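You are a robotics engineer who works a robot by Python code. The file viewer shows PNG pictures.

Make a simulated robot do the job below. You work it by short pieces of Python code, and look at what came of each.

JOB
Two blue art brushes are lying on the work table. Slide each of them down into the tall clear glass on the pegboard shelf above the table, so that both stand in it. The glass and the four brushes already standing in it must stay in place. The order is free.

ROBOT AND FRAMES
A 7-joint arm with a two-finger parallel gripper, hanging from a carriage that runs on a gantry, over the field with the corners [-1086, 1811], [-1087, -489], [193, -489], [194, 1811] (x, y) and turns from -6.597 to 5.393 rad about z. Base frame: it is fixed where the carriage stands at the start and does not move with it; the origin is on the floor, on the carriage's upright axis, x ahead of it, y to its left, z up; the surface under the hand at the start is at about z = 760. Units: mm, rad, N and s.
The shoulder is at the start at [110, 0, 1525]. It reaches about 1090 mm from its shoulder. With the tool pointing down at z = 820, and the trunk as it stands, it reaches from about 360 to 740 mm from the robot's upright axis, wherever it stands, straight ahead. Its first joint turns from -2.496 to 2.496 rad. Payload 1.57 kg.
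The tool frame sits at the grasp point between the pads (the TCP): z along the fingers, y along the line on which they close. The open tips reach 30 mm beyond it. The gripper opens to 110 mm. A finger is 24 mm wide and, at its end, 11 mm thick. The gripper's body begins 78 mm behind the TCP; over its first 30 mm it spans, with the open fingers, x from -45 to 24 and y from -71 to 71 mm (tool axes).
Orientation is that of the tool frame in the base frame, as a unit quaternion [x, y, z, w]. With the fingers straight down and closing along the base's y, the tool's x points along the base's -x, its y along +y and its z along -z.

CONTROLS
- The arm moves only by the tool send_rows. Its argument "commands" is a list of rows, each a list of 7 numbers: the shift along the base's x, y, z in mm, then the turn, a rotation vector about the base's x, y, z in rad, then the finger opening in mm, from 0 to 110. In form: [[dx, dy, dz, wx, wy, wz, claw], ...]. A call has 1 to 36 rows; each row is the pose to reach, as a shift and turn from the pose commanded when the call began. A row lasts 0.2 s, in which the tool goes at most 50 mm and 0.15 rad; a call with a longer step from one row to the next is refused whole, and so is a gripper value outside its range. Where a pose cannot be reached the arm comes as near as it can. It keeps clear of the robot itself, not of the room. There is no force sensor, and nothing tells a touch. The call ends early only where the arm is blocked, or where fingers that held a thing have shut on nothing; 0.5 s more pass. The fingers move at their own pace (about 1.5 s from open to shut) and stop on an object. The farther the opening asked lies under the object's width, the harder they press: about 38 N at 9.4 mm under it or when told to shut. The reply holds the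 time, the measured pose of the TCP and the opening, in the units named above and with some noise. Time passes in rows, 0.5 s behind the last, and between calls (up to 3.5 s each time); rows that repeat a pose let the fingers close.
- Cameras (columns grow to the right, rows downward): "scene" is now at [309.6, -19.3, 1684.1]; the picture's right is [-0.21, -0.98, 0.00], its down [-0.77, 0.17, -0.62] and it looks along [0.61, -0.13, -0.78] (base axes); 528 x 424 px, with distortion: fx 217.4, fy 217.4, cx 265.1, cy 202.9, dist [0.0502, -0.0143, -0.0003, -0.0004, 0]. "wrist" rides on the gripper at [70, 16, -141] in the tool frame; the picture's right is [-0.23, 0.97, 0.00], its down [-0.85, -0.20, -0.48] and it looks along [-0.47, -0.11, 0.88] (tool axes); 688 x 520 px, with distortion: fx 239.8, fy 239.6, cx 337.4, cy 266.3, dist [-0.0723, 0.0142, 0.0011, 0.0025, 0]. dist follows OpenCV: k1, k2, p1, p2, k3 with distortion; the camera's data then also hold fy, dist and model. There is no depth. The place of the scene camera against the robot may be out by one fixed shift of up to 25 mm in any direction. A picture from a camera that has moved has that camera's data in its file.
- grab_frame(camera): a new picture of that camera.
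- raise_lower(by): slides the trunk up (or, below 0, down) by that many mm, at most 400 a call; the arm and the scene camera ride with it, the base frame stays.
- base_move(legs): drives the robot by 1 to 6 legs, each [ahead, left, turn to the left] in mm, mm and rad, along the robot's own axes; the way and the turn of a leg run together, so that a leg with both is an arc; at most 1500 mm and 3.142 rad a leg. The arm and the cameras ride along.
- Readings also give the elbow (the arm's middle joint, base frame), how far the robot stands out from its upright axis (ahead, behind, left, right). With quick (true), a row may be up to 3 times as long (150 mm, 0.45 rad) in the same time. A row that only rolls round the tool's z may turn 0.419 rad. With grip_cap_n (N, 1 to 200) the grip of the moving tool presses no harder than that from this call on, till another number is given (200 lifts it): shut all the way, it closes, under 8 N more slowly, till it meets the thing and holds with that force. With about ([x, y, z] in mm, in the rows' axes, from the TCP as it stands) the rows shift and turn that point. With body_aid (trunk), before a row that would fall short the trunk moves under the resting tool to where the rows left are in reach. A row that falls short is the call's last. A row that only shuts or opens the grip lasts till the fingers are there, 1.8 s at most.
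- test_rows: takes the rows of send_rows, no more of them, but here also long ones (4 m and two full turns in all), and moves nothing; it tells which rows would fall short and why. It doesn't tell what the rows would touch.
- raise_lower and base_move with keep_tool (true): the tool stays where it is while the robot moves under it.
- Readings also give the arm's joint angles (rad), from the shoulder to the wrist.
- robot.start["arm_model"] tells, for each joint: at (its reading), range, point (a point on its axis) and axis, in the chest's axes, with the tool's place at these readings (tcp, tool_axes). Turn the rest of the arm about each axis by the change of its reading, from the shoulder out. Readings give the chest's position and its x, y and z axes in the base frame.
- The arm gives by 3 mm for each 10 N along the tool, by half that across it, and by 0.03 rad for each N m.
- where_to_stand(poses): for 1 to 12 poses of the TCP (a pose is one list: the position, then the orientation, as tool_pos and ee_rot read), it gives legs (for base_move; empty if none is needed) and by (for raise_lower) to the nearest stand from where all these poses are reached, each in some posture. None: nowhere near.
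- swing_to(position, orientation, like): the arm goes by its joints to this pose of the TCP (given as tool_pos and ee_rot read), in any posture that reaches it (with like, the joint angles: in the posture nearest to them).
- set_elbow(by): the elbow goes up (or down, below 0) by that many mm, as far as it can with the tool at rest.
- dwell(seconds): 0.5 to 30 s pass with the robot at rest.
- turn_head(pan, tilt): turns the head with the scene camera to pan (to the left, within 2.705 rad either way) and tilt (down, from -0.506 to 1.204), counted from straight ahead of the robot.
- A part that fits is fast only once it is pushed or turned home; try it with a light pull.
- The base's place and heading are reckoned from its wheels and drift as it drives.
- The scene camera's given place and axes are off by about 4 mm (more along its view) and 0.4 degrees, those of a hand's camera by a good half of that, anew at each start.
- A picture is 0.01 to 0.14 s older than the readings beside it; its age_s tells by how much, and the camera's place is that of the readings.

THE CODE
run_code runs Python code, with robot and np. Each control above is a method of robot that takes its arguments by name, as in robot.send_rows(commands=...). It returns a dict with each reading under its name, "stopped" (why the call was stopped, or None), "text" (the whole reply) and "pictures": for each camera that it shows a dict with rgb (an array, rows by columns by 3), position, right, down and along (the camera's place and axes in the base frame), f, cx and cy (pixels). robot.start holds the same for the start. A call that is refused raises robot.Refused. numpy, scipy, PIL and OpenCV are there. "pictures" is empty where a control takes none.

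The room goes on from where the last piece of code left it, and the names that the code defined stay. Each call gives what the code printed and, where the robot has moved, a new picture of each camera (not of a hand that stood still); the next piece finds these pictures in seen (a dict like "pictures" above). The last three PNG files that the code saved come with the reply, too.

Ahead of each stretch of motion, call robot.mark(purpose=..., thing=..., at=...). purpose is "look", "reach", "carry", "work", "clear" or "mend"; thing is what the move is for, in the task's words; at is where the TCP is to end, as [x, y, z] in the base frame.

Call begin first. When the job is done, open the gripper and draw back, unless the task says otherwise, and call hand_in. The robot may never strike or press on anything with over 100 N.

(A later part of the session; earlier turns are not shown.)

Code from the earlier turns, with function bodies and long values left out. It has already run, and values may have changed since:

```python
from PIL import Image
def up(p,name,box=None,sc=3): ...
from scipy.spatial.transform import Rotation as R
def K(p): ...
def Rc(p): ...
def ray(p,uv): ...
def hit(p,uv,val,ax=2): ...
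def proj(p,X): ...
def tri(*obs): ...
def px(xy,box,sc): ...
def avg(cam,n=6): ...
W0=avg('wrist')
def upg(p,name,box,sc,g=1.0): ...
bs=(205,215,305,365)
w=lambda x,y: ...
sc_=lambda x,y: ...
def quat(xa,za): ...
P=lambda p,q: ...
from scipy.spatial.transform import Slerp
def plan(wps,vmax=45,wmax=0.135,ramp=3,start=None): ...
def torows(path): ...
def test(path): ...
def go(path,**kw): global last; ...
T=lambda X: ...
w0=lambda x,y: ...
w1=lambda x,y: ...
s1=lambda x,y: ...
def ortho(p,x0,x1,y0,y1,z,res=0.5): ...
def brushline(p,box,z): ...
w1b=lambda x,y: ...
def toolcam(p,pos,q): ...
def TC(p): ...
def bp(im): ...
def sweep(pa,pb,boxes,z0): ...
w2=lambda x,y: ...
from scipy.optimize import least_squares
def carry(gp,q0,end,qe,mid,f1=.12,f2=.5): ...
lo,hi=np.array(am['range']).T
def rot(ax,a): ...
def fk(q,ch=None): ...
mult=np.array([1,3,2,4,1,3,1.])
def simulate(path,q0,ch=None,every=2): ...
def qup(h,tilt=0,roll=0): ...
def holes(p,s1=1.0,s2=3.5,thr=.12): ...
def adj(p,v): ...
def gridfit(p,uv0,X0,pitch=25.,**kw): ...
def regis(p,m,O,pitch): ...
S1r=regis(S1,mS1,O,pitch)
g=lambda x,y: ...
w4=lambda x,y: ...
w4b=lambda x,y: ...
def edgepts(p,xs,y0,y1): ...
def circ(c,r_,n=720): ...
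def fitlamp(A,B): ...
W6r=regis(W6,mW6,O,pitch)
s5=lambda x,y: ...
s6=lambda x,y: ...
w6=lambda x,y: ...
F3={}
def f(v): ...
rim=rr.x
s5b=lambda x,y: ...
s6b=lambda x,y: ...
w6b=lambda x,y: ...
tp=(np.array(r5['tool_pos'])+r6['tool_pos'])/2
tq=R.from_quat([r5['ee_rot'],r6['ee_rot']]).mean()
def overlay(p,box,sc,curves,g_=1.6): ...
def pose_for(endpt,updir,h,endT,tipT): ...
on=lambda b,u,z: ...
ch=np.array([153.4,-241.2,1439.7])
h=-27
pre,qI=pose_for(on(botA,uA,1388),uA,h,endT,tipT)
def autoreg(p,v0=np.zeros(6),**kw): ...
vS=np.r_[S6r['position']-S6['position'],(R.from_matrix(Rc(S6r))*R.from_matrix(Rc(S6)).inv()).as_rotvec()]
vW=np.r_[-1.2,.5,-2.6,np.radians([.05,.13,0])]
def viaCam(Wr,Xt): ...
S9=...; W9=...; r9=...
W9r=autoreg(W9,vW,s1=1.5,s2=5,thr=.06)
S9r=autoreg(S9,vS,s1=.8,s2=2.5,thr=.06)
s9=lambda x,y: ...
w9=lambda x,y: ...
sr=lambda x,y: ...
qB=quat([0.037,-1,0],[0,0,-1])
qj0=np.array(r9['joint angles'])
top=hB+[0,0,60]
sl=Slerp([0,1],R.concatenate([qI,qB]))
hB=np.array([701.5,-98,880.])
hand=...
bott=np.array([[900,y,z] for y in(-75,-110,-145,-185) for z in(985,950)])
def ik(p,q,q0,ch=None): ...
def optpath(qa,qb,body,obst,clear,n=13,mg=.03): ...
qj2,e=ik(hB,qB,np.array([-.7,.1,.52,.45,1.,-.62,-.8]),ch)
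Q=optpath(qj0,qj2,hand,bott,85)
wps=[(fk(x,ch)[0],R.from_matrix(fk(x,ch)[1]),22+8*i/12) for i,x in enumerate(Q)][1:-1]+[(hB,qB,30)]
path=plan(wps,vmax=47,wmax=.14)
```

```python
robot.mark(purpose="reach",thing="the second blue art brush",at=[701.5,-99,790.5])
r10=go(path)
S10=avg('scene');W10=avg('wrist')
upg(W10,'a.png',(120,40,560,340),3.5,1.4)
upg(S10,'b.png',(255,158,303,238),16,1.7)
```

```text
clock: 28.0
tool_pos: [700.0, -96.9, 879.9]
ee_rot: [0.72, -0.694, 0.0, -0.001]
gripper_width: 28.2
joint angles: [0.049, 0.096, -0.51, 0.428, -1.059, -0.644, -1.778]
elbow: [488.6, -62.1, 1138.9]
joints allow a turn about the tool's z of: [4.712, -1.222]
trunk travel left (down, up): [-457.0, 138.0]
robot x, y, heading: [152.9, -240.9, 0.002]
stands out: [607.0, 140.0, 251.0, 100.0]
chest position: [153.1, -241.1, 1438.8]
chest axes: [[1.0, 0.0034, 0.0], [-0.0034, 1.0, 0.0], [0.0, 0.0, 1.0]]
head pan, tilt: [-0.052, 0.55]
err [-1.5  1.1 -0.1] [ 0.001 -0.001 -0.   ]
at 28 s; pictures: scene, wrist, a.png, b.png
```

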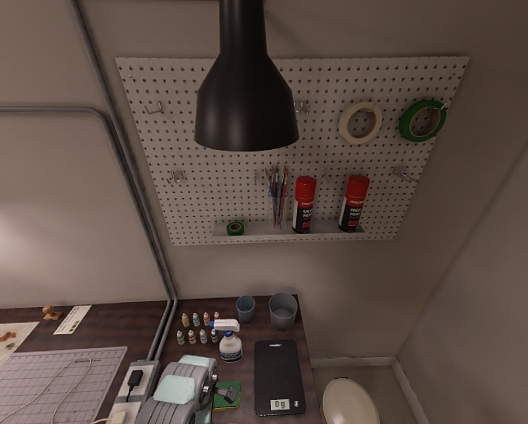

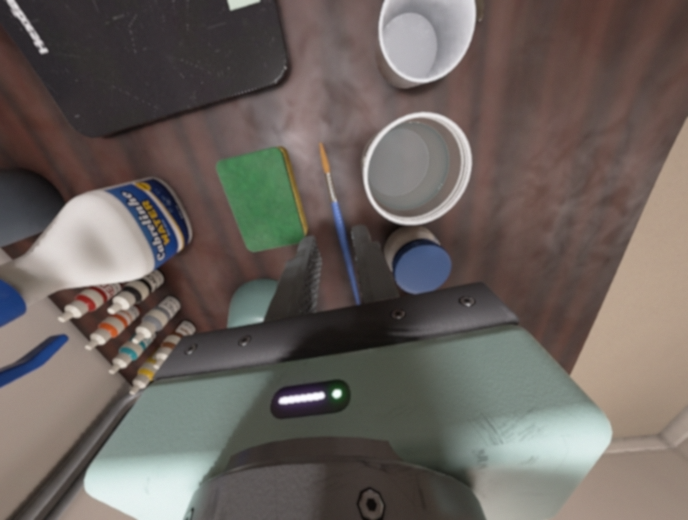

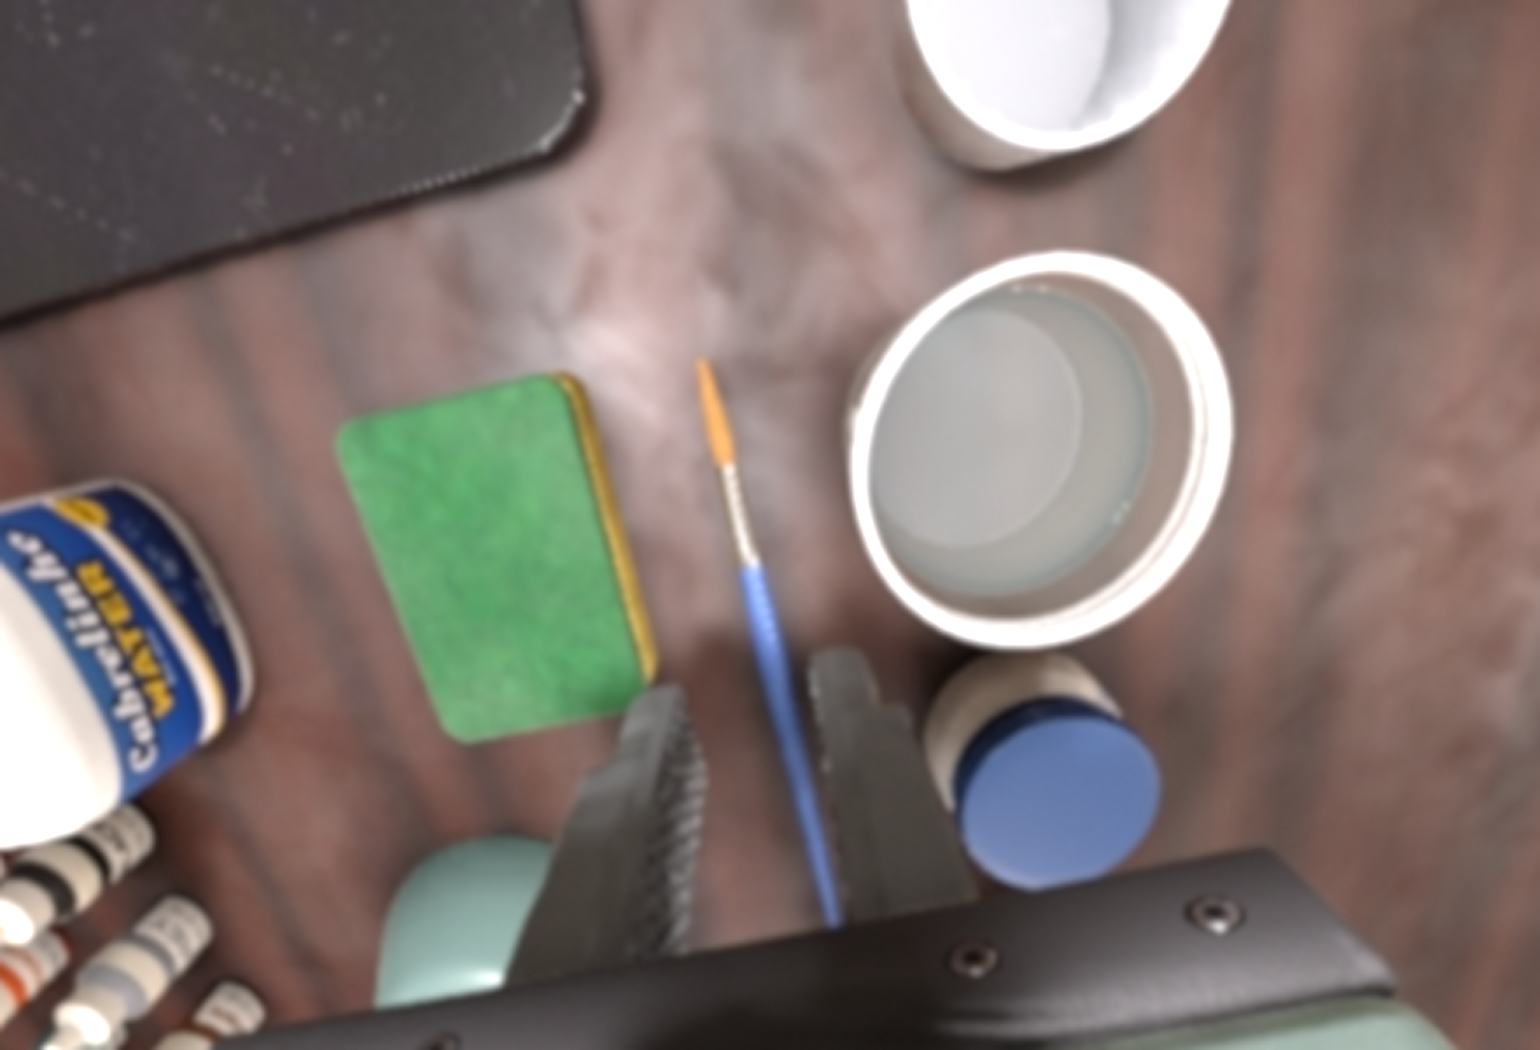

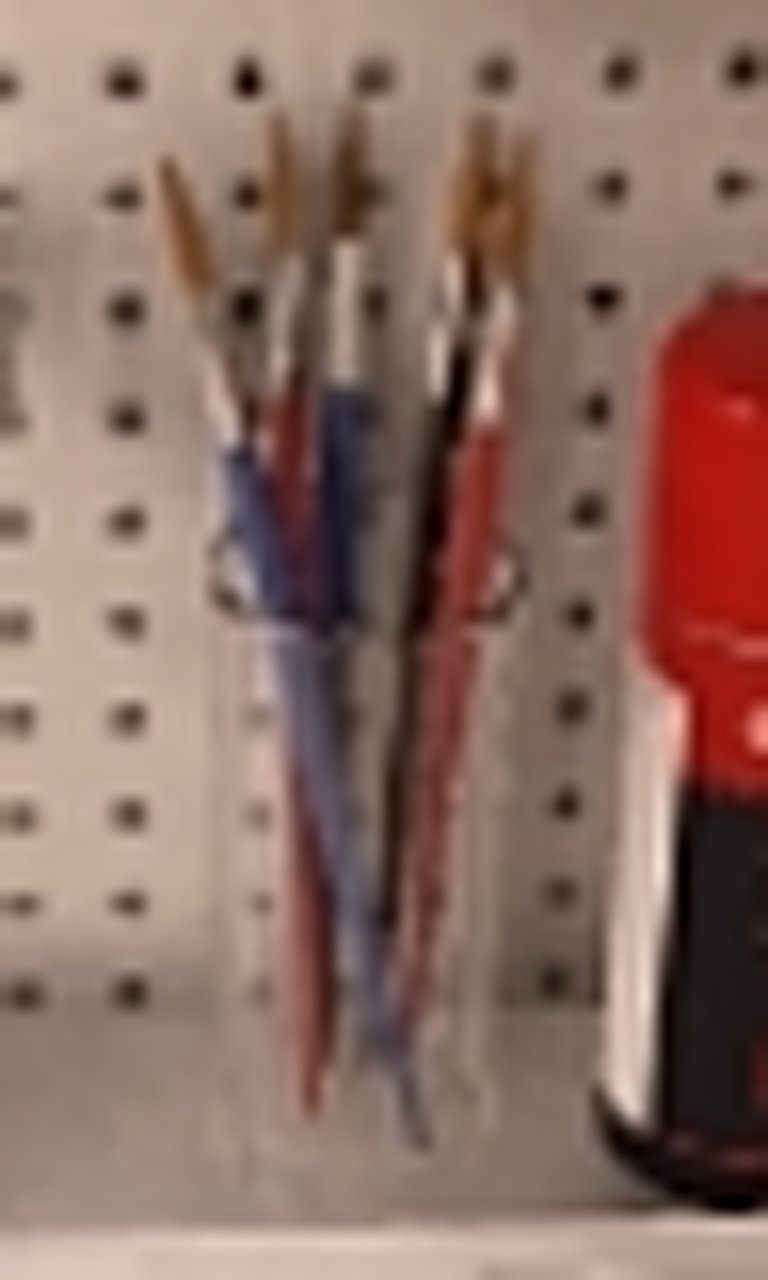

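```python
w10=lambda x,y:(W10,px((x,y),(120,40),3.5))
im,c,d=brushline(W10,(680,725,-180,30),761.5)
if d[1]>0:d=-d
F=hit(*w10(751,565),762)[:2];F=c+d*((F-c)@d);print(F,hit(*w10(702,357),762))
J_,e=tri(w10(1042,450),w(430,440));print('jar',J_,e,hit(*w10(850,490),J_[2]),'sponge',hit(*w10(658,670),762),hit(*w10(640,690),785))
qB=quat([d[0],d[1],0],[0,0,-1])
gB=np.r_[F-13*d,790.6]+qB.apply([0,1.9,0]);print(gB,np.degrees(np.arctan2(d[0],-d[1])))
```

```text
ends [697.803  30.044] [ 702.519 -109.033] dir [ 0.034 -0.999] widths [np.float64(4.9), np.float64(6.0), np.float64(6.6), np.float64(6.8), np.float64(7.2), np.float64(7.0), np.float64(7.2), np.float64(7.4), np.float64(8.1), np.float64(8.7), np.float64(9.7), np.float64(10.2), np.float64(9.4), np.float64(7.6)]
[ 702.533 -109.425] [ 704.049 -169.084  762.   ]
jar [ 632.169 -137.573  830.286] [0.2, 0.2] [ 673.876 -136.928  830.286] sponge [738.397 -81.884 762.   ] [740.697 -84.49  785.   ]
[700.193 -96.497 790.6  ] 1.9422220238974228
at 28 s; pictures: none, as the robot has not moved
```

```python
gB=gB+[0.8,-0.5,0]
path=plan([(gB+[0,0,35],qB,24),(gB,qB,22)],vmax=20,ramp=3)+[(gB,qB,0)]
t=test(path)
if 'every row' in t['text']:
    robot.mark(purpose="reach",thing="the second blue art brush",at=gB.tolist())
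    r11=go(path,grip_cap_n=28)
    W11=avg('wrist')
    upg(W11,'a.png',(220,90,460,330),5,1.4)
```

```text
8 rows: every row is in reach
clock: 30.5
tool_pos: [700.6, -97.1, 791.6]
ee_rot: [0.721, -0.693, -0.001, 0.001]
gripper_width: 8.1
joint angles: [0.206, 0.073, -0.466, 0.347, -0.906, -0.562, -1.665]
elbow: [486.2, -82.5, 1094.0]
joints allow a turn about the tool's z of: [4.538, -1.396]
trunk travel left (down, up): [-457.0, 138.0]
robot x, y, heading: [152.9, -240.9, 0.002]
stands out: [605.0, 140.0, 228.0, 100.0]
chest position: [153.1, -241.1, 1438.8]
chest axes: [[1.0, 0.0034, 0.0], [-0.0034, 1.0, 0.0], [0.0, 0.0, 1.0]]
head pan, tilt: [-0.052, 0.55]
err [-0.393 -0.103  1.   ] [-0.     0.003  0.006]
at 31 s; pictures: scene, wrist, a.png
```

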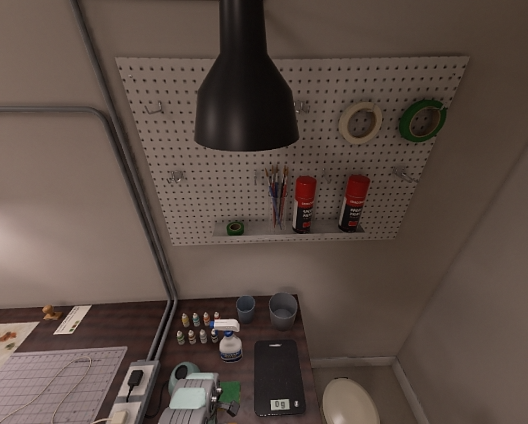

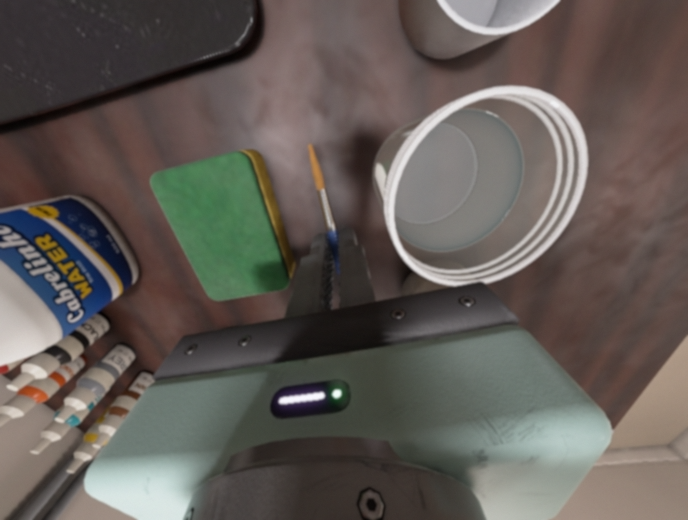

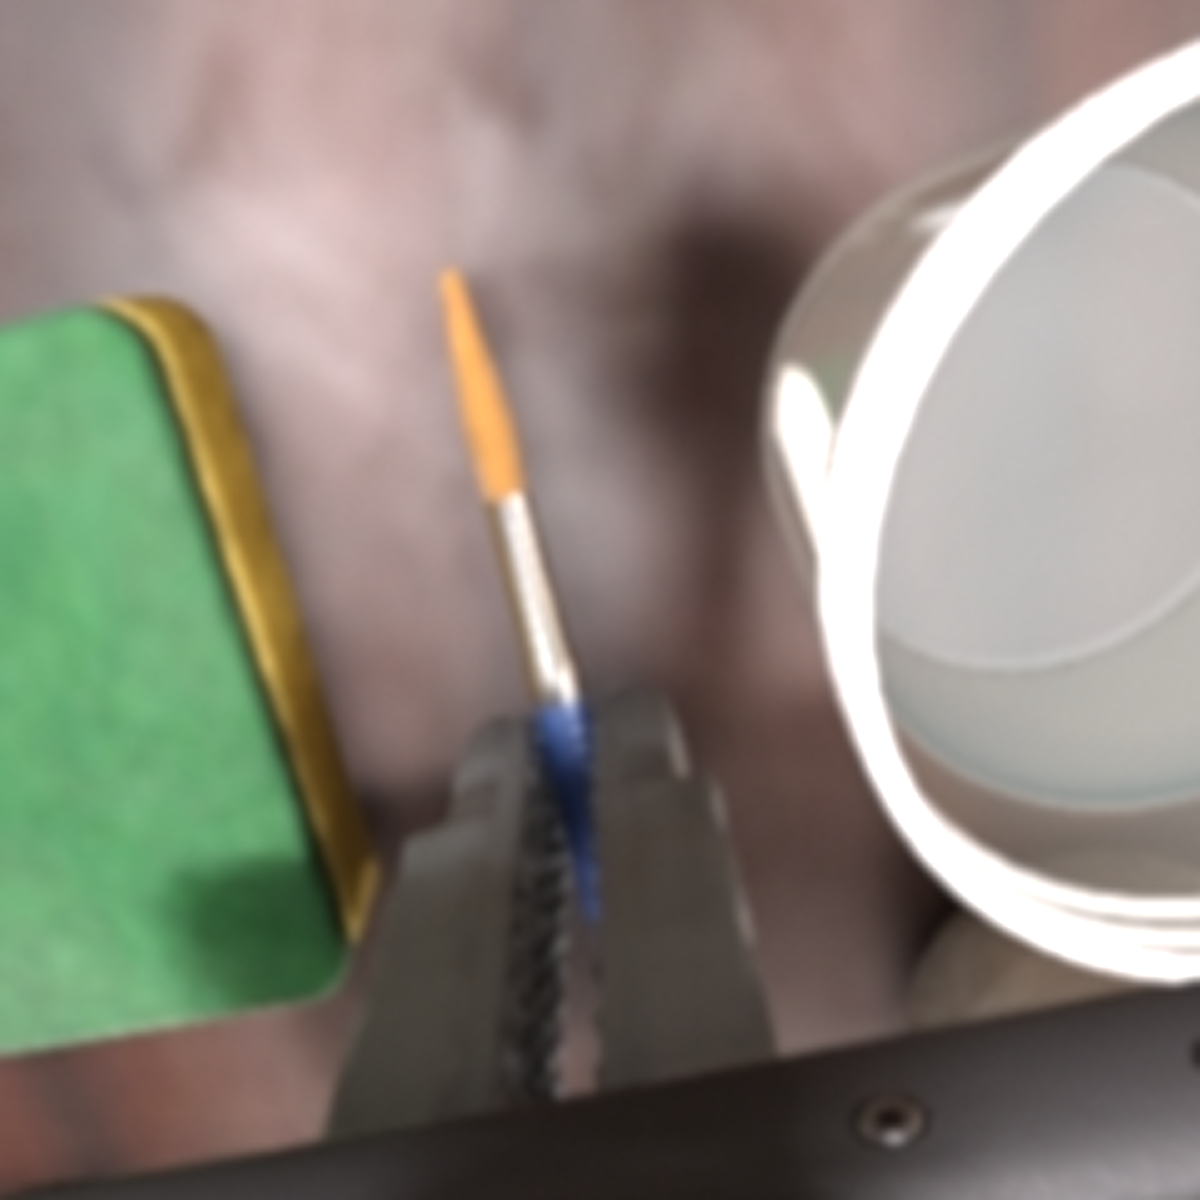

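```python
TW=toolcam(W6r,tp,tq)
th=lambda x,y:hit(TW,px((x,y),(220,90),5),27.5)
print('A',th(437,242),th(500,474),th(557,684),'B',th(450,268),th(505,497),th(561,704))
tipB=th(450,268);gripc=np.array([-8,-1.5,27.5]);dB=(gripc-tipB)/np.linalg.norm(gripc-tipB);endB=tipB+dB*222.5+[0,0,1.5];print(tipB,endB)
segs={k:(F3['end'+k],F3['fer'+k]) for k in '1234A'};segs['3']=(np.array([1094,-321,1236.]),F3['fer3']);segs['A']=(np.array([1062,-330,1236.]),F3['ferA'])
def clear(b,rm,z0=1243):
    zs=np.linspace(z0,1372,40);L=b+(rm-b)*((zs-b[2])/(rm[2]-b[2]))[:,None];rad=np.interp(zs,[1236,1372],[2,4.3])
    o={'wall':(30-np.linalg.norm(L[:,:2]-rim[:2],axis=1)-rad).min().round(1)}
    for k,(e,f_) in segs.items():
        M=e+(f_-e)*((zs-e[2])/(f_[2]-e[2]))[:,None];o[k]=(np.linalg.norm(L-M,axis=1)-2*rad).min().round(1)
    return {k:float(v) for k,v in o.items()}
for b,rm in [((1064,-315),(1070,-307)),((1063.5,-316),(1069,-308)),((1064,-312),(1070,-305))]:
    print(b,rm,clear(np.r_[b,1236.],np.r_[rm,1372.6]))
botB=np.array([1064,-315.5,1236.]);rimB=np.array([1070,-307.5,1372.6]);uB=(rimB-botB)/np.linalg.norm(rimB-botB)
preB,qIB=pose_for(on(botB,uB,1390),uB,h,endB,tipB);finB,_=pose_for(on(botB,uB,1242),uB,h,endB,tipB)
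w1_,_=pose_for([1015,-268,1335],uB,h,endB,tipB);w2_,_=pose_for([1037,-297,1390],uB,h,endB,tipB)
print(w1_,w2_,preB,finB)
qj0=np.array(r11['joint angles']);l2=gB+[2,0,105]
qj1,e=ik(l2,qB,qj0,ch);print(qj1,e)
for seed in ([-.7,.33,.5,.4,-.25,-.45,-2.6],[.1,.33,-.5,.4,-1.5,-.45,-2.9],[-.3,.33,0,.4,-.8,-.45,-2.9]):
    print(ik(w1_,qIB,np.array(seed),ch),ik(preB,qIB,np.array(seed),ch))
```

```text
A [71.277 -2.83  27.5  ] [41.522 -2.423 27.5  ] [10.386 -2.016 27.5  ] B [67.961 -2.048 27.5  ] [38.37  -2.547 27.5  ] [ 7.209 -2.181 27.5  ]
[67.961 -2.048 27.5  ] [-154.533   -0.442   29.   ]
(1064, -315) (1070, -307) {'wall': 8.5, '1': 9.6, '2': 28.3, '3': 26.7, '4': 22.6, 'A': 3.7}
(1063.5, -316) (1069, -308) {'wall': 8.1, '1': 10.6, '2': 29.1, '3': 27.0, '4': 22.5, 'A': 3.6}
(1064, -312) (1070, -305) {'wall': 7.9, '1': 8.3, '2': 28.6, '3': 27.5, '4': 24.2, 'A': 5.3}
[ 996.173 -247.638 1489.767] [1018.173 -276.638 1544.767] [1051.937 -286.119 1544.767] [1045.437 -294.787 1396.767]
[-0.015  0.109 -0.474  0.443 -1.015 -0.67  -1.769] 0.042541309940280804
(array([-0.707,  0.335,  0.5  ,  0.4  , -0.223, -0.471, -2.686]), np.float64(0.006558118766727447)) (array([-0.779,  0.457,  0.483,  0.272, -0.328, -0.355, -2.866]), np.float64(0.10836414875320707))
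(array([ 0.163,  0.349, -0.499,  0.381, -1.372, -0.362, -2.984]), np.float64(0.014953117597453559)) (array([ 0.409,  0.452, -0.487,  0.277, -1.169, -0.388, -2.761]), np.float64(0.07986399064345512))
(array([-0.293,  0.355,  0.   ,  0.436, -0.788, -0.451, -2.974]), np.float64(0.01045964373776958)) (array([-0.187,  0.435,  0.   ,  0.351, -0.701, -0.417, -2.931]), np.float64(0.023165220003201155))
at 31 s; pictures: none, as the robot has not moved
```

```python
botB=np.array([1064,-313.5,1236.]);rimB=np.array([1070,-306.5,1372.6]);uB=(rimB-botB)/np.linalg.norm(rimB-botB)
body=np.vstack([hand,np.linspace(endB,tipB,6)])
def carryB(h,seed):
    preB,qIB=pose_for(on(botB,uB,1390),uB,h,endB,tipB);finB,_=pose_for(on(botB,uB,1242),uB,h,endB,tipB)
    w1_,_=pose_for([1010,-266,1330],uB,h,endB,tipB);w2_,_=pose_for([1037,-297,1390],uB,h,endB,tipB)
    q1=qIB*R.from_rotvec([0,0,.06])
    qe,e=ik(w1_,q1,np.array(seed),ch)
    Q=optpath2(qj1,qe)
    wps=[(gB+[0,0,25],qB,0),(l2,qB,0)]+[(fk(x,ch)[0],R.from_matrix(fk(x,ch)[1]),0) for x in Q[1:-1]]+[(w1_,q1,0),(w2_,qIB,0),(preB,qIB,0)]
    return plan(wps,vmax=45,wmax=.14,ramp=6),preB,finB,qIB
def optpath2(qa,qb,clear=80,n=11,mg=.02):
    ts=np.linspace(0,1,n)
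    def J(v): return qa+(qb-qa)*ts[:,None]+np.sin(np.pi*ts)[:,None]*v[:7]+np.sin(2*np.pi*ts)[:,None]*v[7:]
    def f(v):
        Q=J(v);F=[fk(x,ch) for x in Q];Pp=np.array([a[0] for a in F]);Rr=R.from_matrix([a[1] for a in F])
        B=[a[0]+body@a[1].T for a in F]
        cl=np.array([np.linalg.norm(b[:,None]-bott[None],axis=2).min() for b in B])
        sh=np.array([np.hypot(np.maximum(0,1030-b[:,0]),np.maximum(0,abs(b[:,2]-1235)-15)).min() for b in B])
        return np.r_[np.diff(Pp,axis=0).ravel()/47,(Rr[1:]*Rr[:-1].inv()).as_rotvec().ravel()/.14,(np.diff(Q,axis=0)*mult).ravel()/.25,v[[2,9]]*60,
          np.maximum(0,clear-cl)/4,np.maximum(0,65-sh)/4,np.maximum(0,lo+mg-Q[1:-1]).ravel()*200,np.maximum(0,Q[1:-1]-hi+mg).ravel()*200]
    return J(least_squares(f,np.zeros(14)).x)
res={}
for hh in (-27,):
    res[hh]=carryB(hh,[.1,.33,-.48,.4,-1.5,-.45,-2.9]);path,preB,finB,qIB=res[hh]
    for p,q,_ in path: print(p.round(),'end',(p+q.apply(endB)).round(),'tip',(p+q.apply(tipB)).round(),'cam',(p+q.apply([97,18,-165])).round(),np.linalg.norm((p+q.apply(body))[:,None]-bott[None],axis=2).min().round())
    ext=[((preB+finB)/2,qIB,0),(finB,qIB,0),(finB-qIB.apply([0,0,110]),qIB,20)]
    qq=simulate(path,qj0,ch,4);print(fk(qq,ch)[2].round()[8:]);simulate(ext,qq,ch,1)
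    test(path+ext)
```

```text
[701. -97. 798.] end [696.  57. 769.] tip [ 705. -165.  771.] cam [ 686. -195.  963.] 121.0
[701. -97. 813.] end [696.  57. 784.] tip [ 705. -165.  786.] cam [ 686. -195.  978.] 119.0
[701. -97. 835.] end [696.  57. 806.] tip [ 705. -165.  808.] cam [ 686. -195. 1000.] 119.0
[702. -97. 865.] end [697.  57. 836.] tip [ 706. -165.  838.] cam [ 687. -195. 1030.] 118.0
[704. -98. 902.] end [698.  56. 871.] tip [ 710. -166.  876.] cam [ 689. -193. 1068.] 116.0
[ 732. -113.  933.] end [719.  38. 889.] tip [ 744. -182.  912.] cam [ 711. -196. 1105.] 99.0
[ 758. -126.  967.] end [739.  19. 911.] tip [ 774. -196.  953.] cam [ 730. -197. 1143.] 103.0
[ 780. -138. 1005.] end [757.   2. 936.] tip [ 801. -208.  997.] cam [ 744. -197. 1184.] 84.0
[ 799. -148. 1044.] end [773. -16. 963.] tip [ 824. -217. 1043.] cam [ 756. -196. 1225.] 73.0
[ 816. -158. 1084.] end [788. -34. 992.] tip [ 845. -226. 1090.] cam [ 765. -194. 1266.] 92.0
[ 832. -168. 1125.] end [ 803.  -52. 1022.] tip [ 864. -233. 1137.] cam [ 773. -193. 1306.] 105.0
[ 847. -178. 1166.] end [ 818.  -72. 1053.] tip [ 881. -240. 1185.] cam [ 779. -192. 1345.] 107.0
[ 861. -188. 1207.] end [ 833.  -93. 1085.] tip [ 897. -246. 1233.] cam [ 784. -191. 1383.] 121.0
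[ 876. -198. 1248.] end [ 851. -116. 1117.] tip [ 913. -252. 1281.] cam [ 790. -190. 1420.] 141.0
[ 892. -208. 1289.] end [ 871. -140. 1149.] tip [ 930. -257. 1329.] cam [ 796. -189. 1454.] 167.0
[ 910. -218. 1329.] end [ 893. -164. 1182.] tip [ 947. -260. 1375.] cam [ 803. -189. 1486.] 198.0
[ 929. -226. 1369.] end [ 920. -188. 1216.] tip [ 965. -262. 1421.] cam [ 811. -188. 1515.] 232.0
[ 950. -234. 1408.] end [ 950. -212. 1252.] tip [ 984. -262. 1466.] cam [ 820. -187. 1541.] 273.0
[ 971. -241. 1446.] end [ 981. -235. 1289.] tip [1002. -261. 1509.] cam [ 829. -187. 1565.] 319.0
[ 990. -246. 1483.] end [1013. -257. 1328.] tip [1017. -258. 1550.] cam [ 838. -189. 1585.] 368.0
[1001. -258. 1516.] end [1023. -273. 1361.] tip [1029. -268. 1584.] cam [ 849. -198. 1618.] 405.0
[1011. -272. 1541.] end [1031. -290. 1386.] tip [1039. -281. 1608.] cam [ 860. -210. 1642.] 435.0
[1030. -282. 1545.] end [1049. -301. 1390.] tip [1059. -290. 1612.] cam [ 879. -219. 1646.] 447.0
[1045. -285. 1545.] end [1063. -304. 1390.] tip [1073. -293. 1612.] cam [ 894. -222. 1646.] 453.0
[1052. -286. 1545.] end [1071. -306. 1390.] tip [1081. -294. 1612.] cam [ 901. -223. 1646.] 456.0
1 [701. -97. 798.] [ 0.186  0.074 -0.467  0.354 -0.912 -0.567 -1.666] 0.0
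5 [704. -98. 902.] [-0.035  0.112 -0.475  0.447 -1.039 -0.671 -1.784] 0.0
9 [ 799. -148. 1044.] [-0.121  0.197 -0.471  0.446 -1.347 -0.642 -2.097] 0.0
13 [ 861. -188. 1207.] [-0.161  0.267 -0.468  0.449 -1.55  -0.587 -2.449] 0.0
17 [ 929. -226. 1369.] [-0.071  0.318 -0.466  0.433 -1.528 -0.483 -2.767] 0.0
21 [1001. -258. 1516.] [ 0.171  0.379 -0.464  0.376 -1.281 -0.386 -2.96 ] 0.0
25 [1052. -286. 1545.] [ 0.363  0.449 -0.457  0.287 -1.142 -0.391 -2.785] 0.0
[[ 624. -193. 1341.]
 [ 669. -175. 1384.]
 [ 704. -165. 1438.]
 [ 736. -157. 1488.]
 [ 786. -162. 1529.]
 [ 845. -180. 1550.]
 [ 898. -208. 1549.]
 [1052. -286. 1545.]]
1 [1049. -290. 1471.] [ 0.311  0.372 -0.458  0.323 -1.229 -0.344 -2.832] 0.0
2 [1045. -294. 1397.] [ 0.291  0.308 -0.457  0.339 -1.289 -0.294 -2.815] 0.0
3 [ 948. -244. 1399.] [ 0.098  0.232 -0.628  0.434 -1.655 -0.257 -3.002] 6.6
28 rows: every row is in reach
at 31 s; pictures: scene, wrist
```

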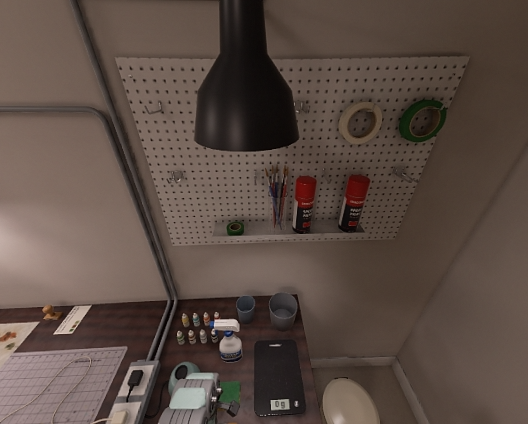

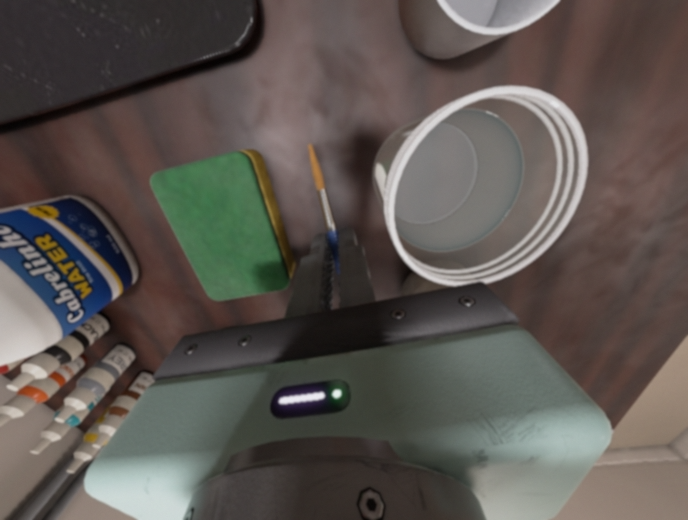

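```python
path,preB,finB,qIB=res[-27]
n=len(path)
path=[(p+np.clip((i-17)/4,0,1)*np.array([0,0,-3.])+np.array([3.,0,0])*(i in(20,21)),q,g_) for i,(p,q,g_) in enumerate(path)]
preB=path[-1][0]
t=test(path+[((preB+finB)/2,qIB,0),(finB,qIB,0)])
if 'every row' in t['text']:
    robot.mark(purpose="carry",thing="the second blue art brush, to the tall clear glass",at=preB.tolist())
    r12=go(path)
    S12=avg('scene',8);W12=avg('wrist',8)
    W12r=autoreg(W12,vW,s1=1.8,s2=6,thr=.06);S12r=autoreg(S12,vS,s1=.8,s2=2.5,thr=.06)
    e7=viaCam(W12r,endB);t7=viaCam(W12r,tipB);print('end',e7,'want',on(botB,uB,1387),'dir',(t7-e7)/222.5,uB)
    Image.fromarray(np.hstack([overlay(S12r,(255,145,303,215),16,[np.linspace(e7,t7,10)],2.2),overlay(S12r,(255,145,303,215),16,[],2.2)])).save('a.png')
    upg(W12,'b.png',(220,90,460,330),5,1.4)
```

```text
27 rows: every row is in reach
clock: 35.9
tool_pos: [1050.6, -285.1, 1541.5]
ee_rot: [0.7, -0.148, 0.673, 0.187]
gripper_width: 8.1
joint angles: [0.332, 0.445, -0.438, 0.295, -1.141, -0.391, -2.805]
elbow: [670.3, -171.5, 1377.4]
joints allow a turn about the tool's z of: [5.934, -0.349]
trunk travel left (down, up): [-457.0, 138.0]
robot x, y, heading: [152.9, -240.9, 0.002]
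stands out: [932.0, 140.0, 152.0, 118.0]
chest position: [153.1, -241.1, 1439.1]
chest axes: [[1.0, 0.0034, 0.0], [-0.0034, 1.0, 0.0], [0.0, 0.0, 1.0]]
head pan, tilt: [-0.052, 0.55]
err [-1.342  1.273 -0.411] [-0.003  0.003 -0.007]
autoreg n 203 rms 0.39 [-0.449  1.017 -1.419] [ 0.065  0.172 -0.138]
autoreg n 373 rms 0.19 [-22.352  -4.005  -2.913] [0.081 0.094 0.317]
end [1070.376 -305.045 1387.075] want [1070.633 -305.762 1387.   ] dir [0.046 0.055 0.997] [0.044 0.051 0.998]
at 36 s; pictures: scene, wrist, a.png, b.png
```

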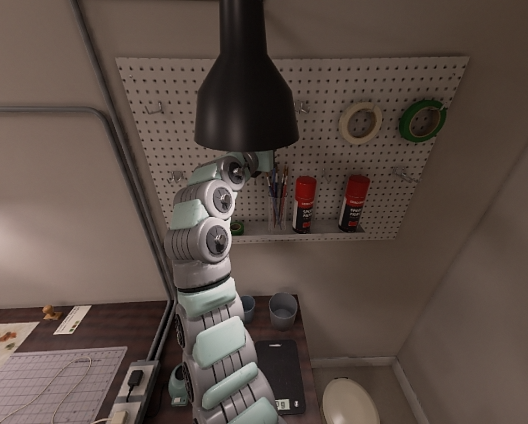

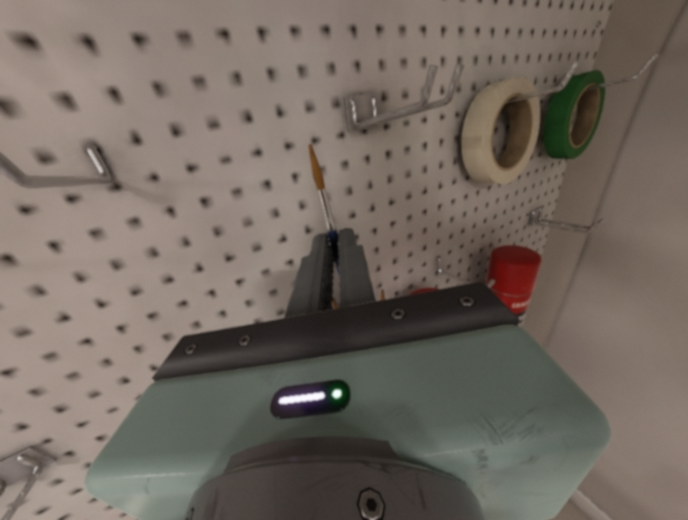

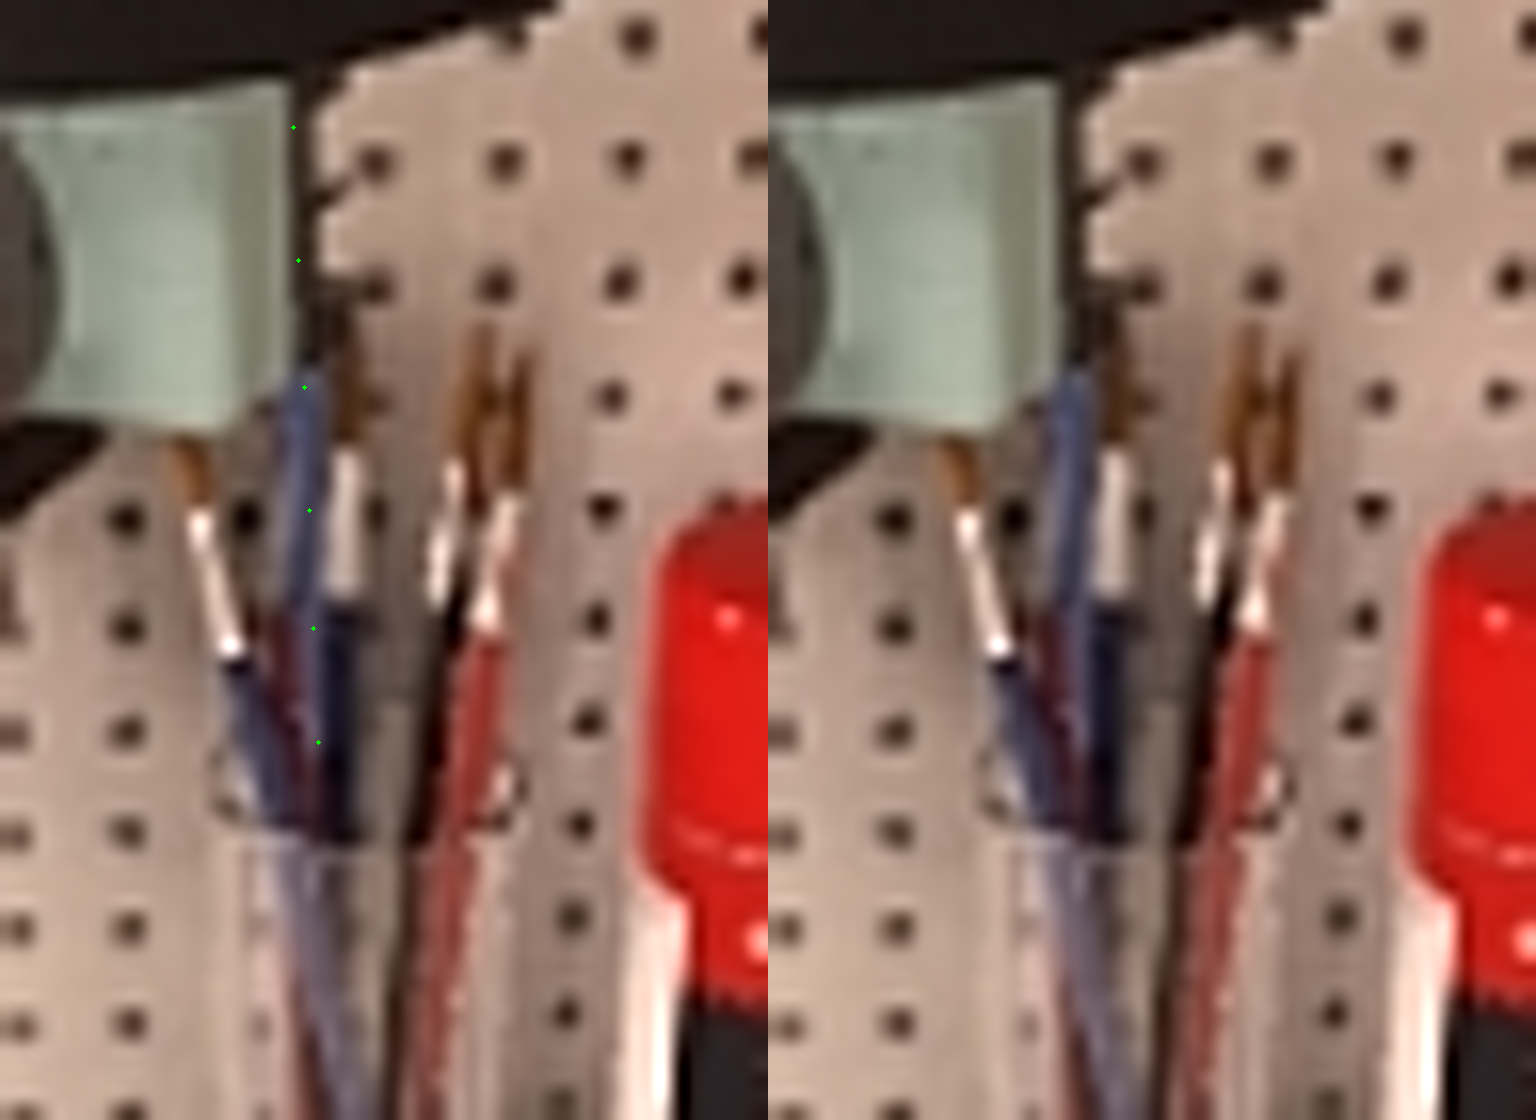

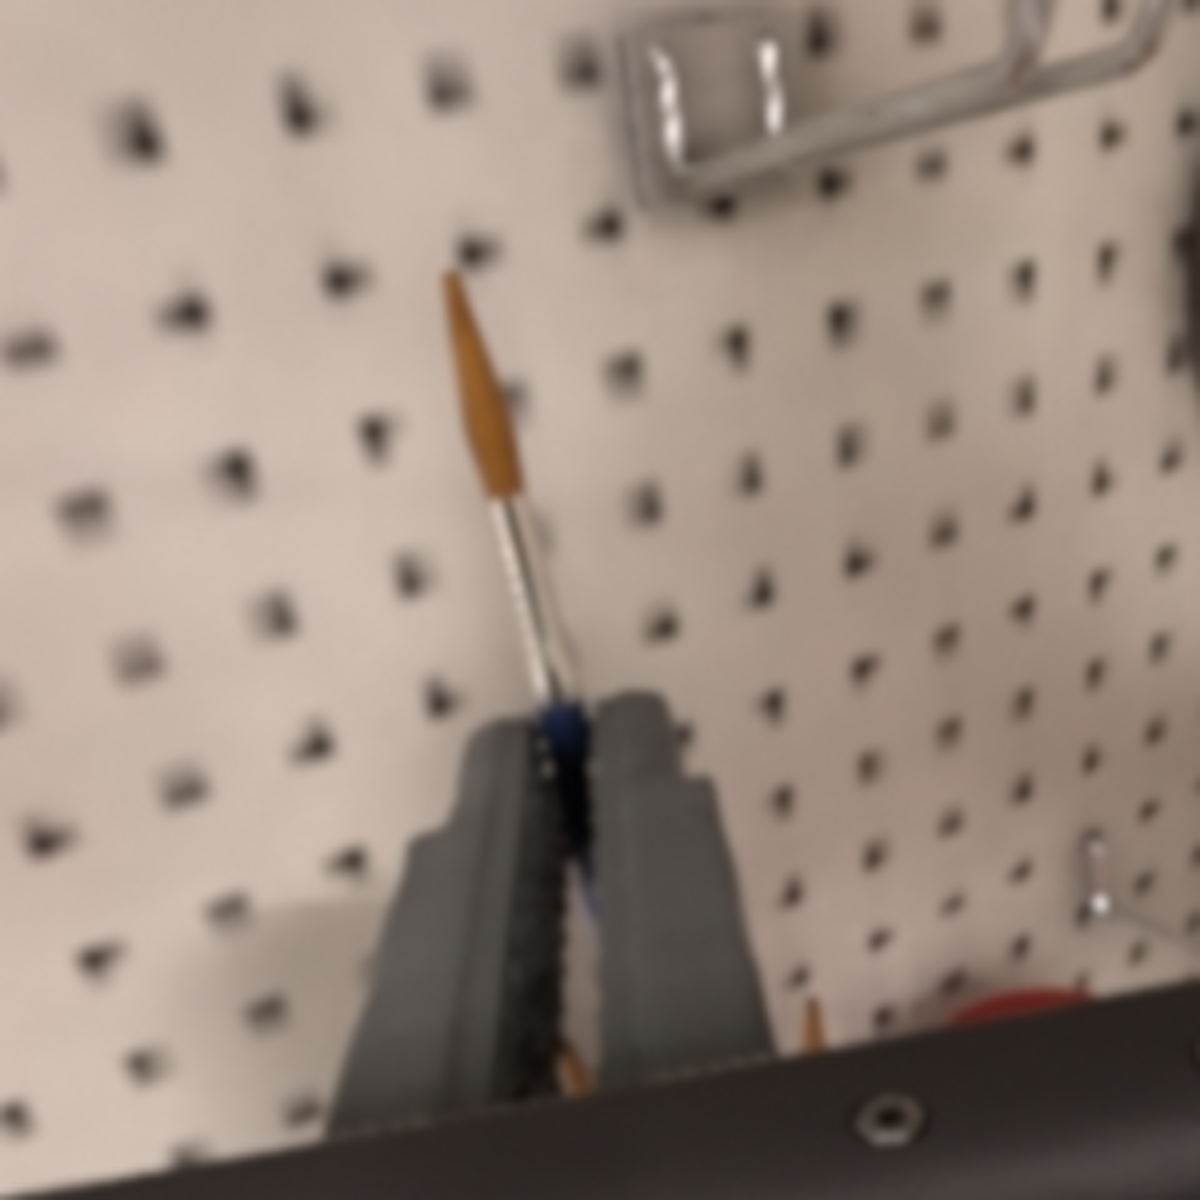

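```python
finB,_=pose_for(on(botB,uB,1240.5),uB,h,endB,tipB)
path=plan([(finB,qIB,0)],vmax=15)
t=test(path)
if 'every row' in t['text']:
    robot.mark(purpose="carry",thing="the second blue art brush, down into the tall clear glass",at=finB.tolist())
    r13=go(path)
    S13=avg('scene',8);W13=avg('wrist',8)
    W13r=autoreg(W13,vW,s1=1.8,s2=6,thr=.06);print(viaCam(W13r,endB))
    upg(S13,'a.png',(220,145,325,245),11,1.6)
    upg(W13,'b.png',(220,90,460,330),5,1.4)
    backB=finB-qIB.apply([0,0,130])+[0,0,8]
    pathc=[(finB,qIB,20),(finB,qIB,20)]+plan([(finB-qIB.apply([0,0,45])+[0,0,4],qIB,20),(backB,qIB*R.from_rotvec([0,0,.2]),50)],vmax=28,start=dict(p=finB,q=qIB,g=20))
    test(pathc);simulate(pathc,r13['joint angles'],ch)
```

```text
12 rows: every row is in reach
clock: 38.8
tool_pos: [1045.4, -295.5, 1394.7]
ee_rot: [0.7, -0.148, 0.674, 0.186]
gripper_width: 8.1
joint angles: [0.257, 0.309, -0.426, 0.347, -1.251, -0.3, -2.829]
elbow: [637.2, -146.6, 1264.7]
joints allow a turn about the tool's z of: [5.76, -0.349]
trunk travel left (down, up): [-457.0, 138.0]
robot x, y, heading: [152.9, -240.9, 0.002]
stands out: [926.0, 140.0, 164.0, 101.0]
chest position: [153.1, -241.1, 1439.1]
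chest axes: [[1.0, 0.0034, 0.0], [-0.0034, 1.0, 0.0], [0.0, 0.0, 1.0]]
head pan, tilt: [-0.052, 0.55]
err [ 0.025 -1.466 -0.711] [-0.002  0.002 -0.005]
autoreg n 164 rms 0.43 [-0.139  1.3   -1.746] [0.129 0.012 0.069]
[1065.12  -314.086 1240.805]
9 rows: every row is in reach
1 [1045. -294. 1395.] [ 0.253  0.308 -0.426  0.347 -1.247 -0.298 -2.829] 0.0
3 [1038. -290. 1396.] [ 0.229  0.302 -0.427  0.359 -1.248 -0.301 -2.86 ] 0.0
5 [ 999. -270. 1401.] [ 0.105  0.277 -0.43   0.414 -1.268 -0.312 -2.978] 0.0
7 [ 953. -247. 1405.] [-0.054  0.256 -0.432  0.472 -1.317 -0.321 -2.978] 0.0
9 [ 930. -235. 1406.] [-0.137  0.248 -0.433  0.497 -1.352 -0.324 -2.965] 0.0
at 39 s; pictures: scene, wrist, a.png, b.png
```

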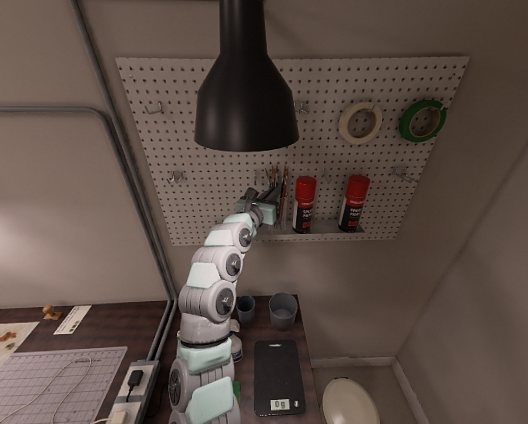

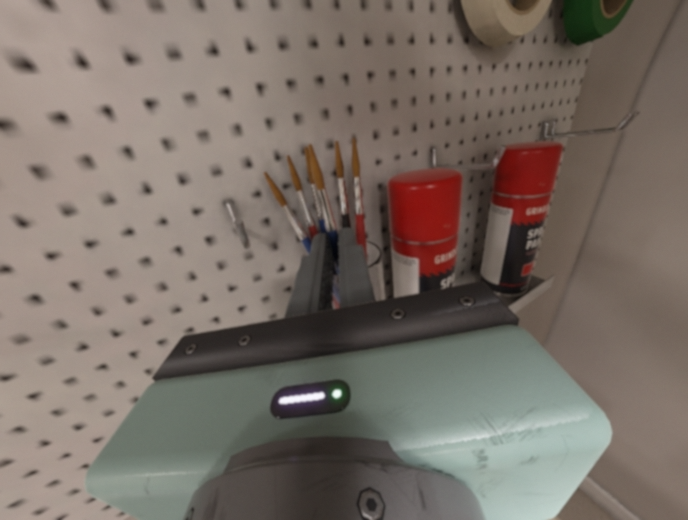

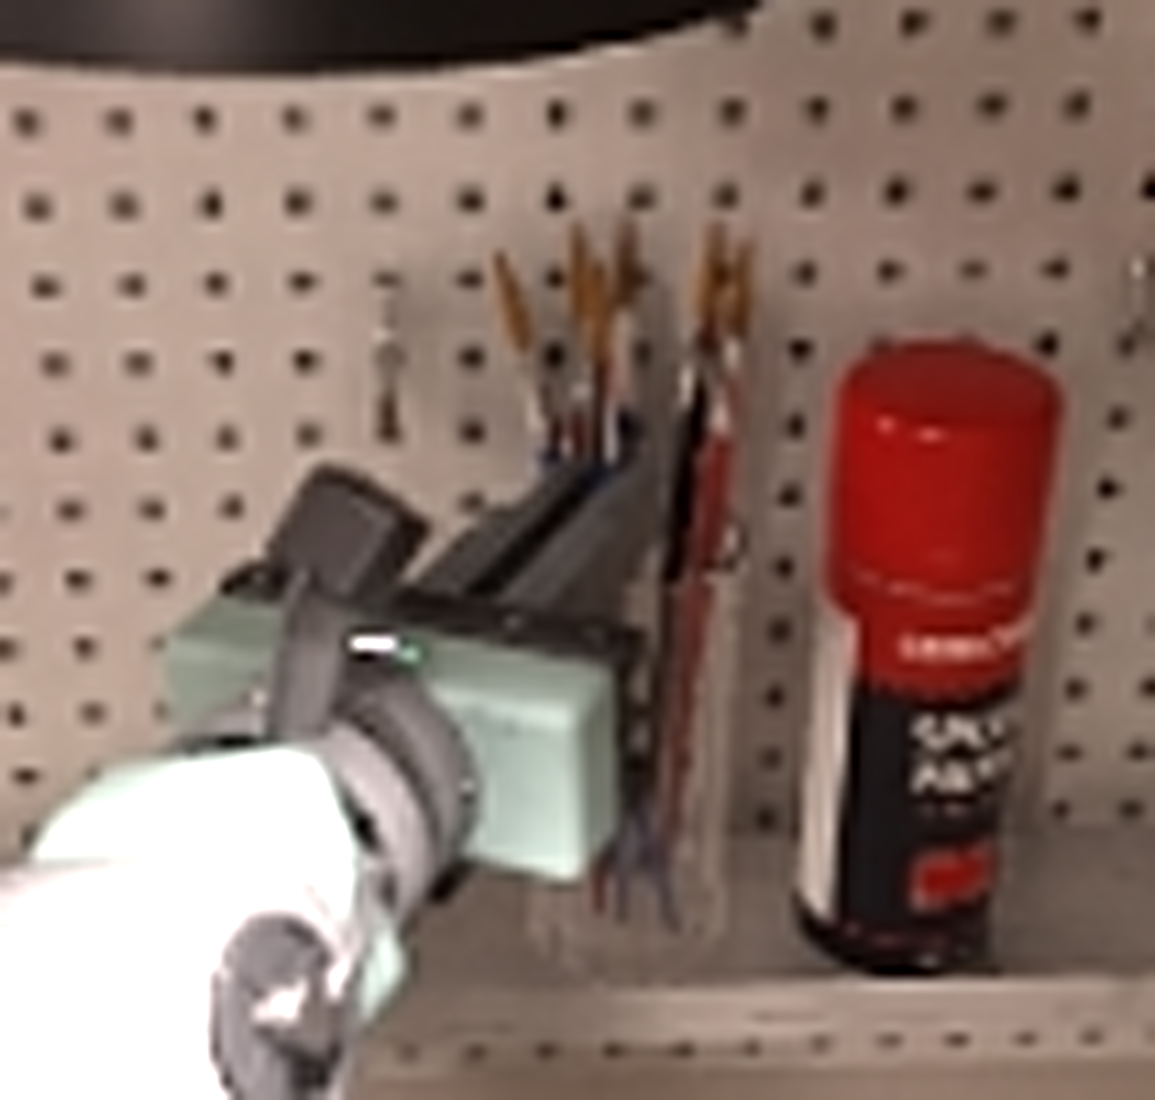

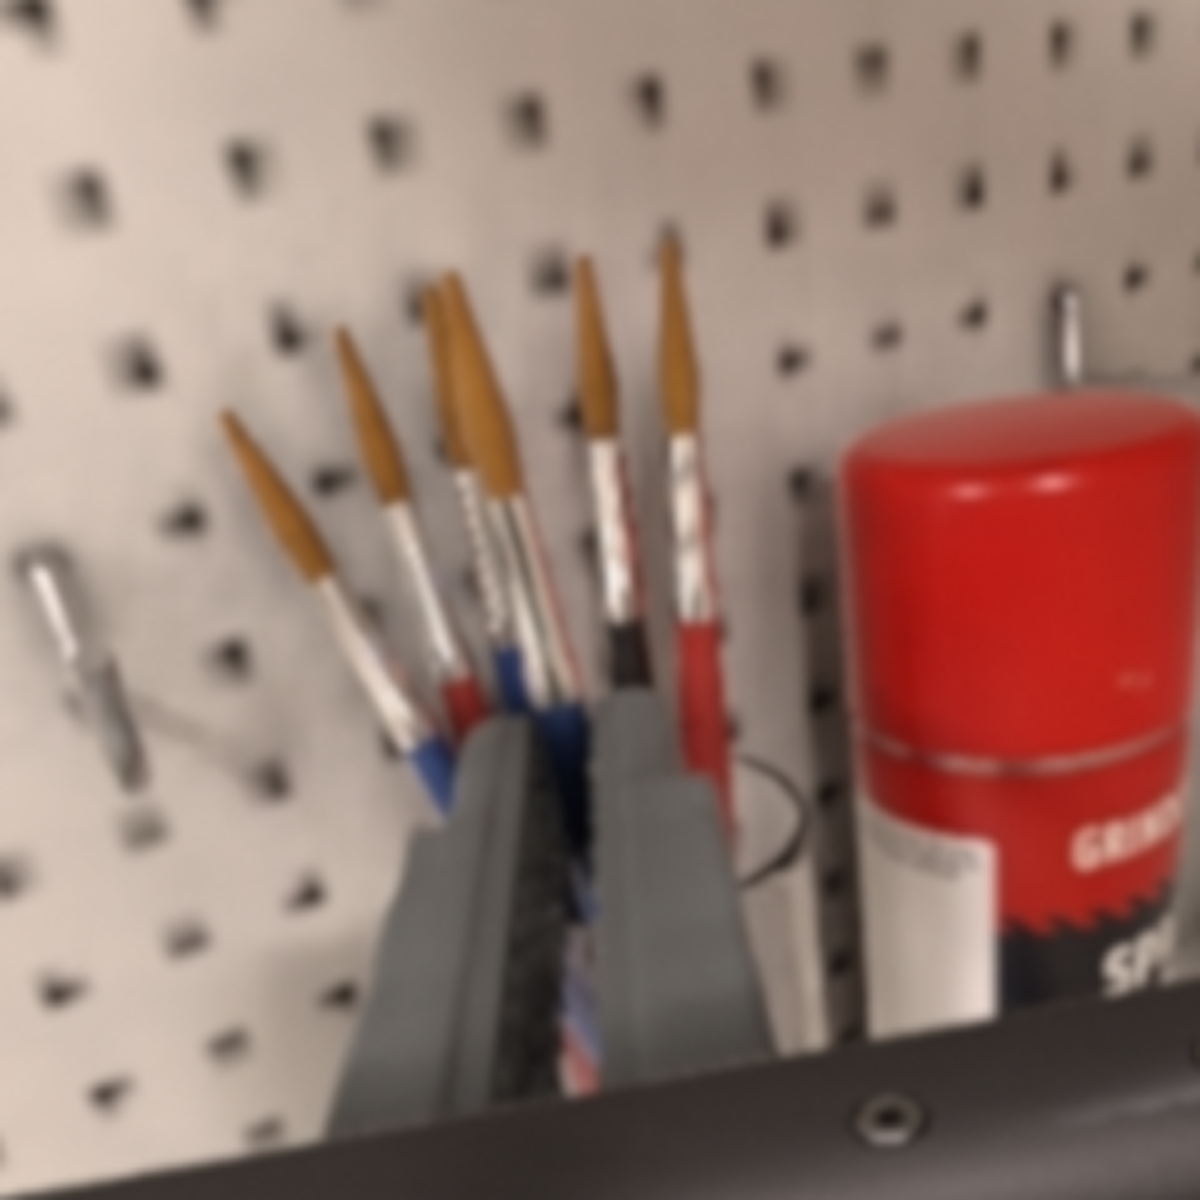

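```python
backB=finB-qIB.apply([0,0,155])+[0,0,8]
pathc=[(finB,qIB,20),(finB,qIB,20)]+plan([(finB-qIB.apply([0,0,50])+[0,0,3],qIB*R.from_rotvec([0,0,.03]),20),(backB,qIB*R.from_rotvec([0,0,.26]),80)],vmax=28,start=dict(p=finB,q=qIB,g=20))
t=test(pathc)
if 'every row' in t['text']:
    robot.mark(purpose="clear",thing="the second blue art brush",at=backB.tolist())
    r14=go(pathc)
    S14=avg('scene',8);W14=avg('wrist',8)
    upg(S14,'a.png',(220,145,325,245),11,1.6)
    upg(W14,'b.png',(240,110,470,330),5,1.6)
```

```text
10 rows: every row is in reach
clock: 41.8
tool_pos: [907.5, -221.9, 1406.0]
ee_rot: [0.676, -0.235, 0.692, 0.095]
gripper_width: 80.5
joint angles: [-0.187, 0.241, -0.487, 0.517, -1.456, -0.307, -2.96]
elbow: [528.1, -24.6, 1263.5]
joints allow a turn about the tool's z of: [5.934, 0.0]
trunk travel left (down, up): [-457.0, 138.0]
robot x, y, heading: [152.9, -240.9, 0.002]
stands out: [804.0, 140.0, 286.0, 100.0]
chest position: [153.1, -241.1, 1439.1]
chest axes: [[1.0, 0.0034, 0.0], [-0.0034, 1.0, 0.0], [0.0, 0.0, 1.0]]
head pan, tilt: [-0.052, 0.55]
err [ 0.11   1.616 -0.906] [-0.002  0.003  0.002]
at 42 s; pictures: scene, wrist, a.png, b.png
```

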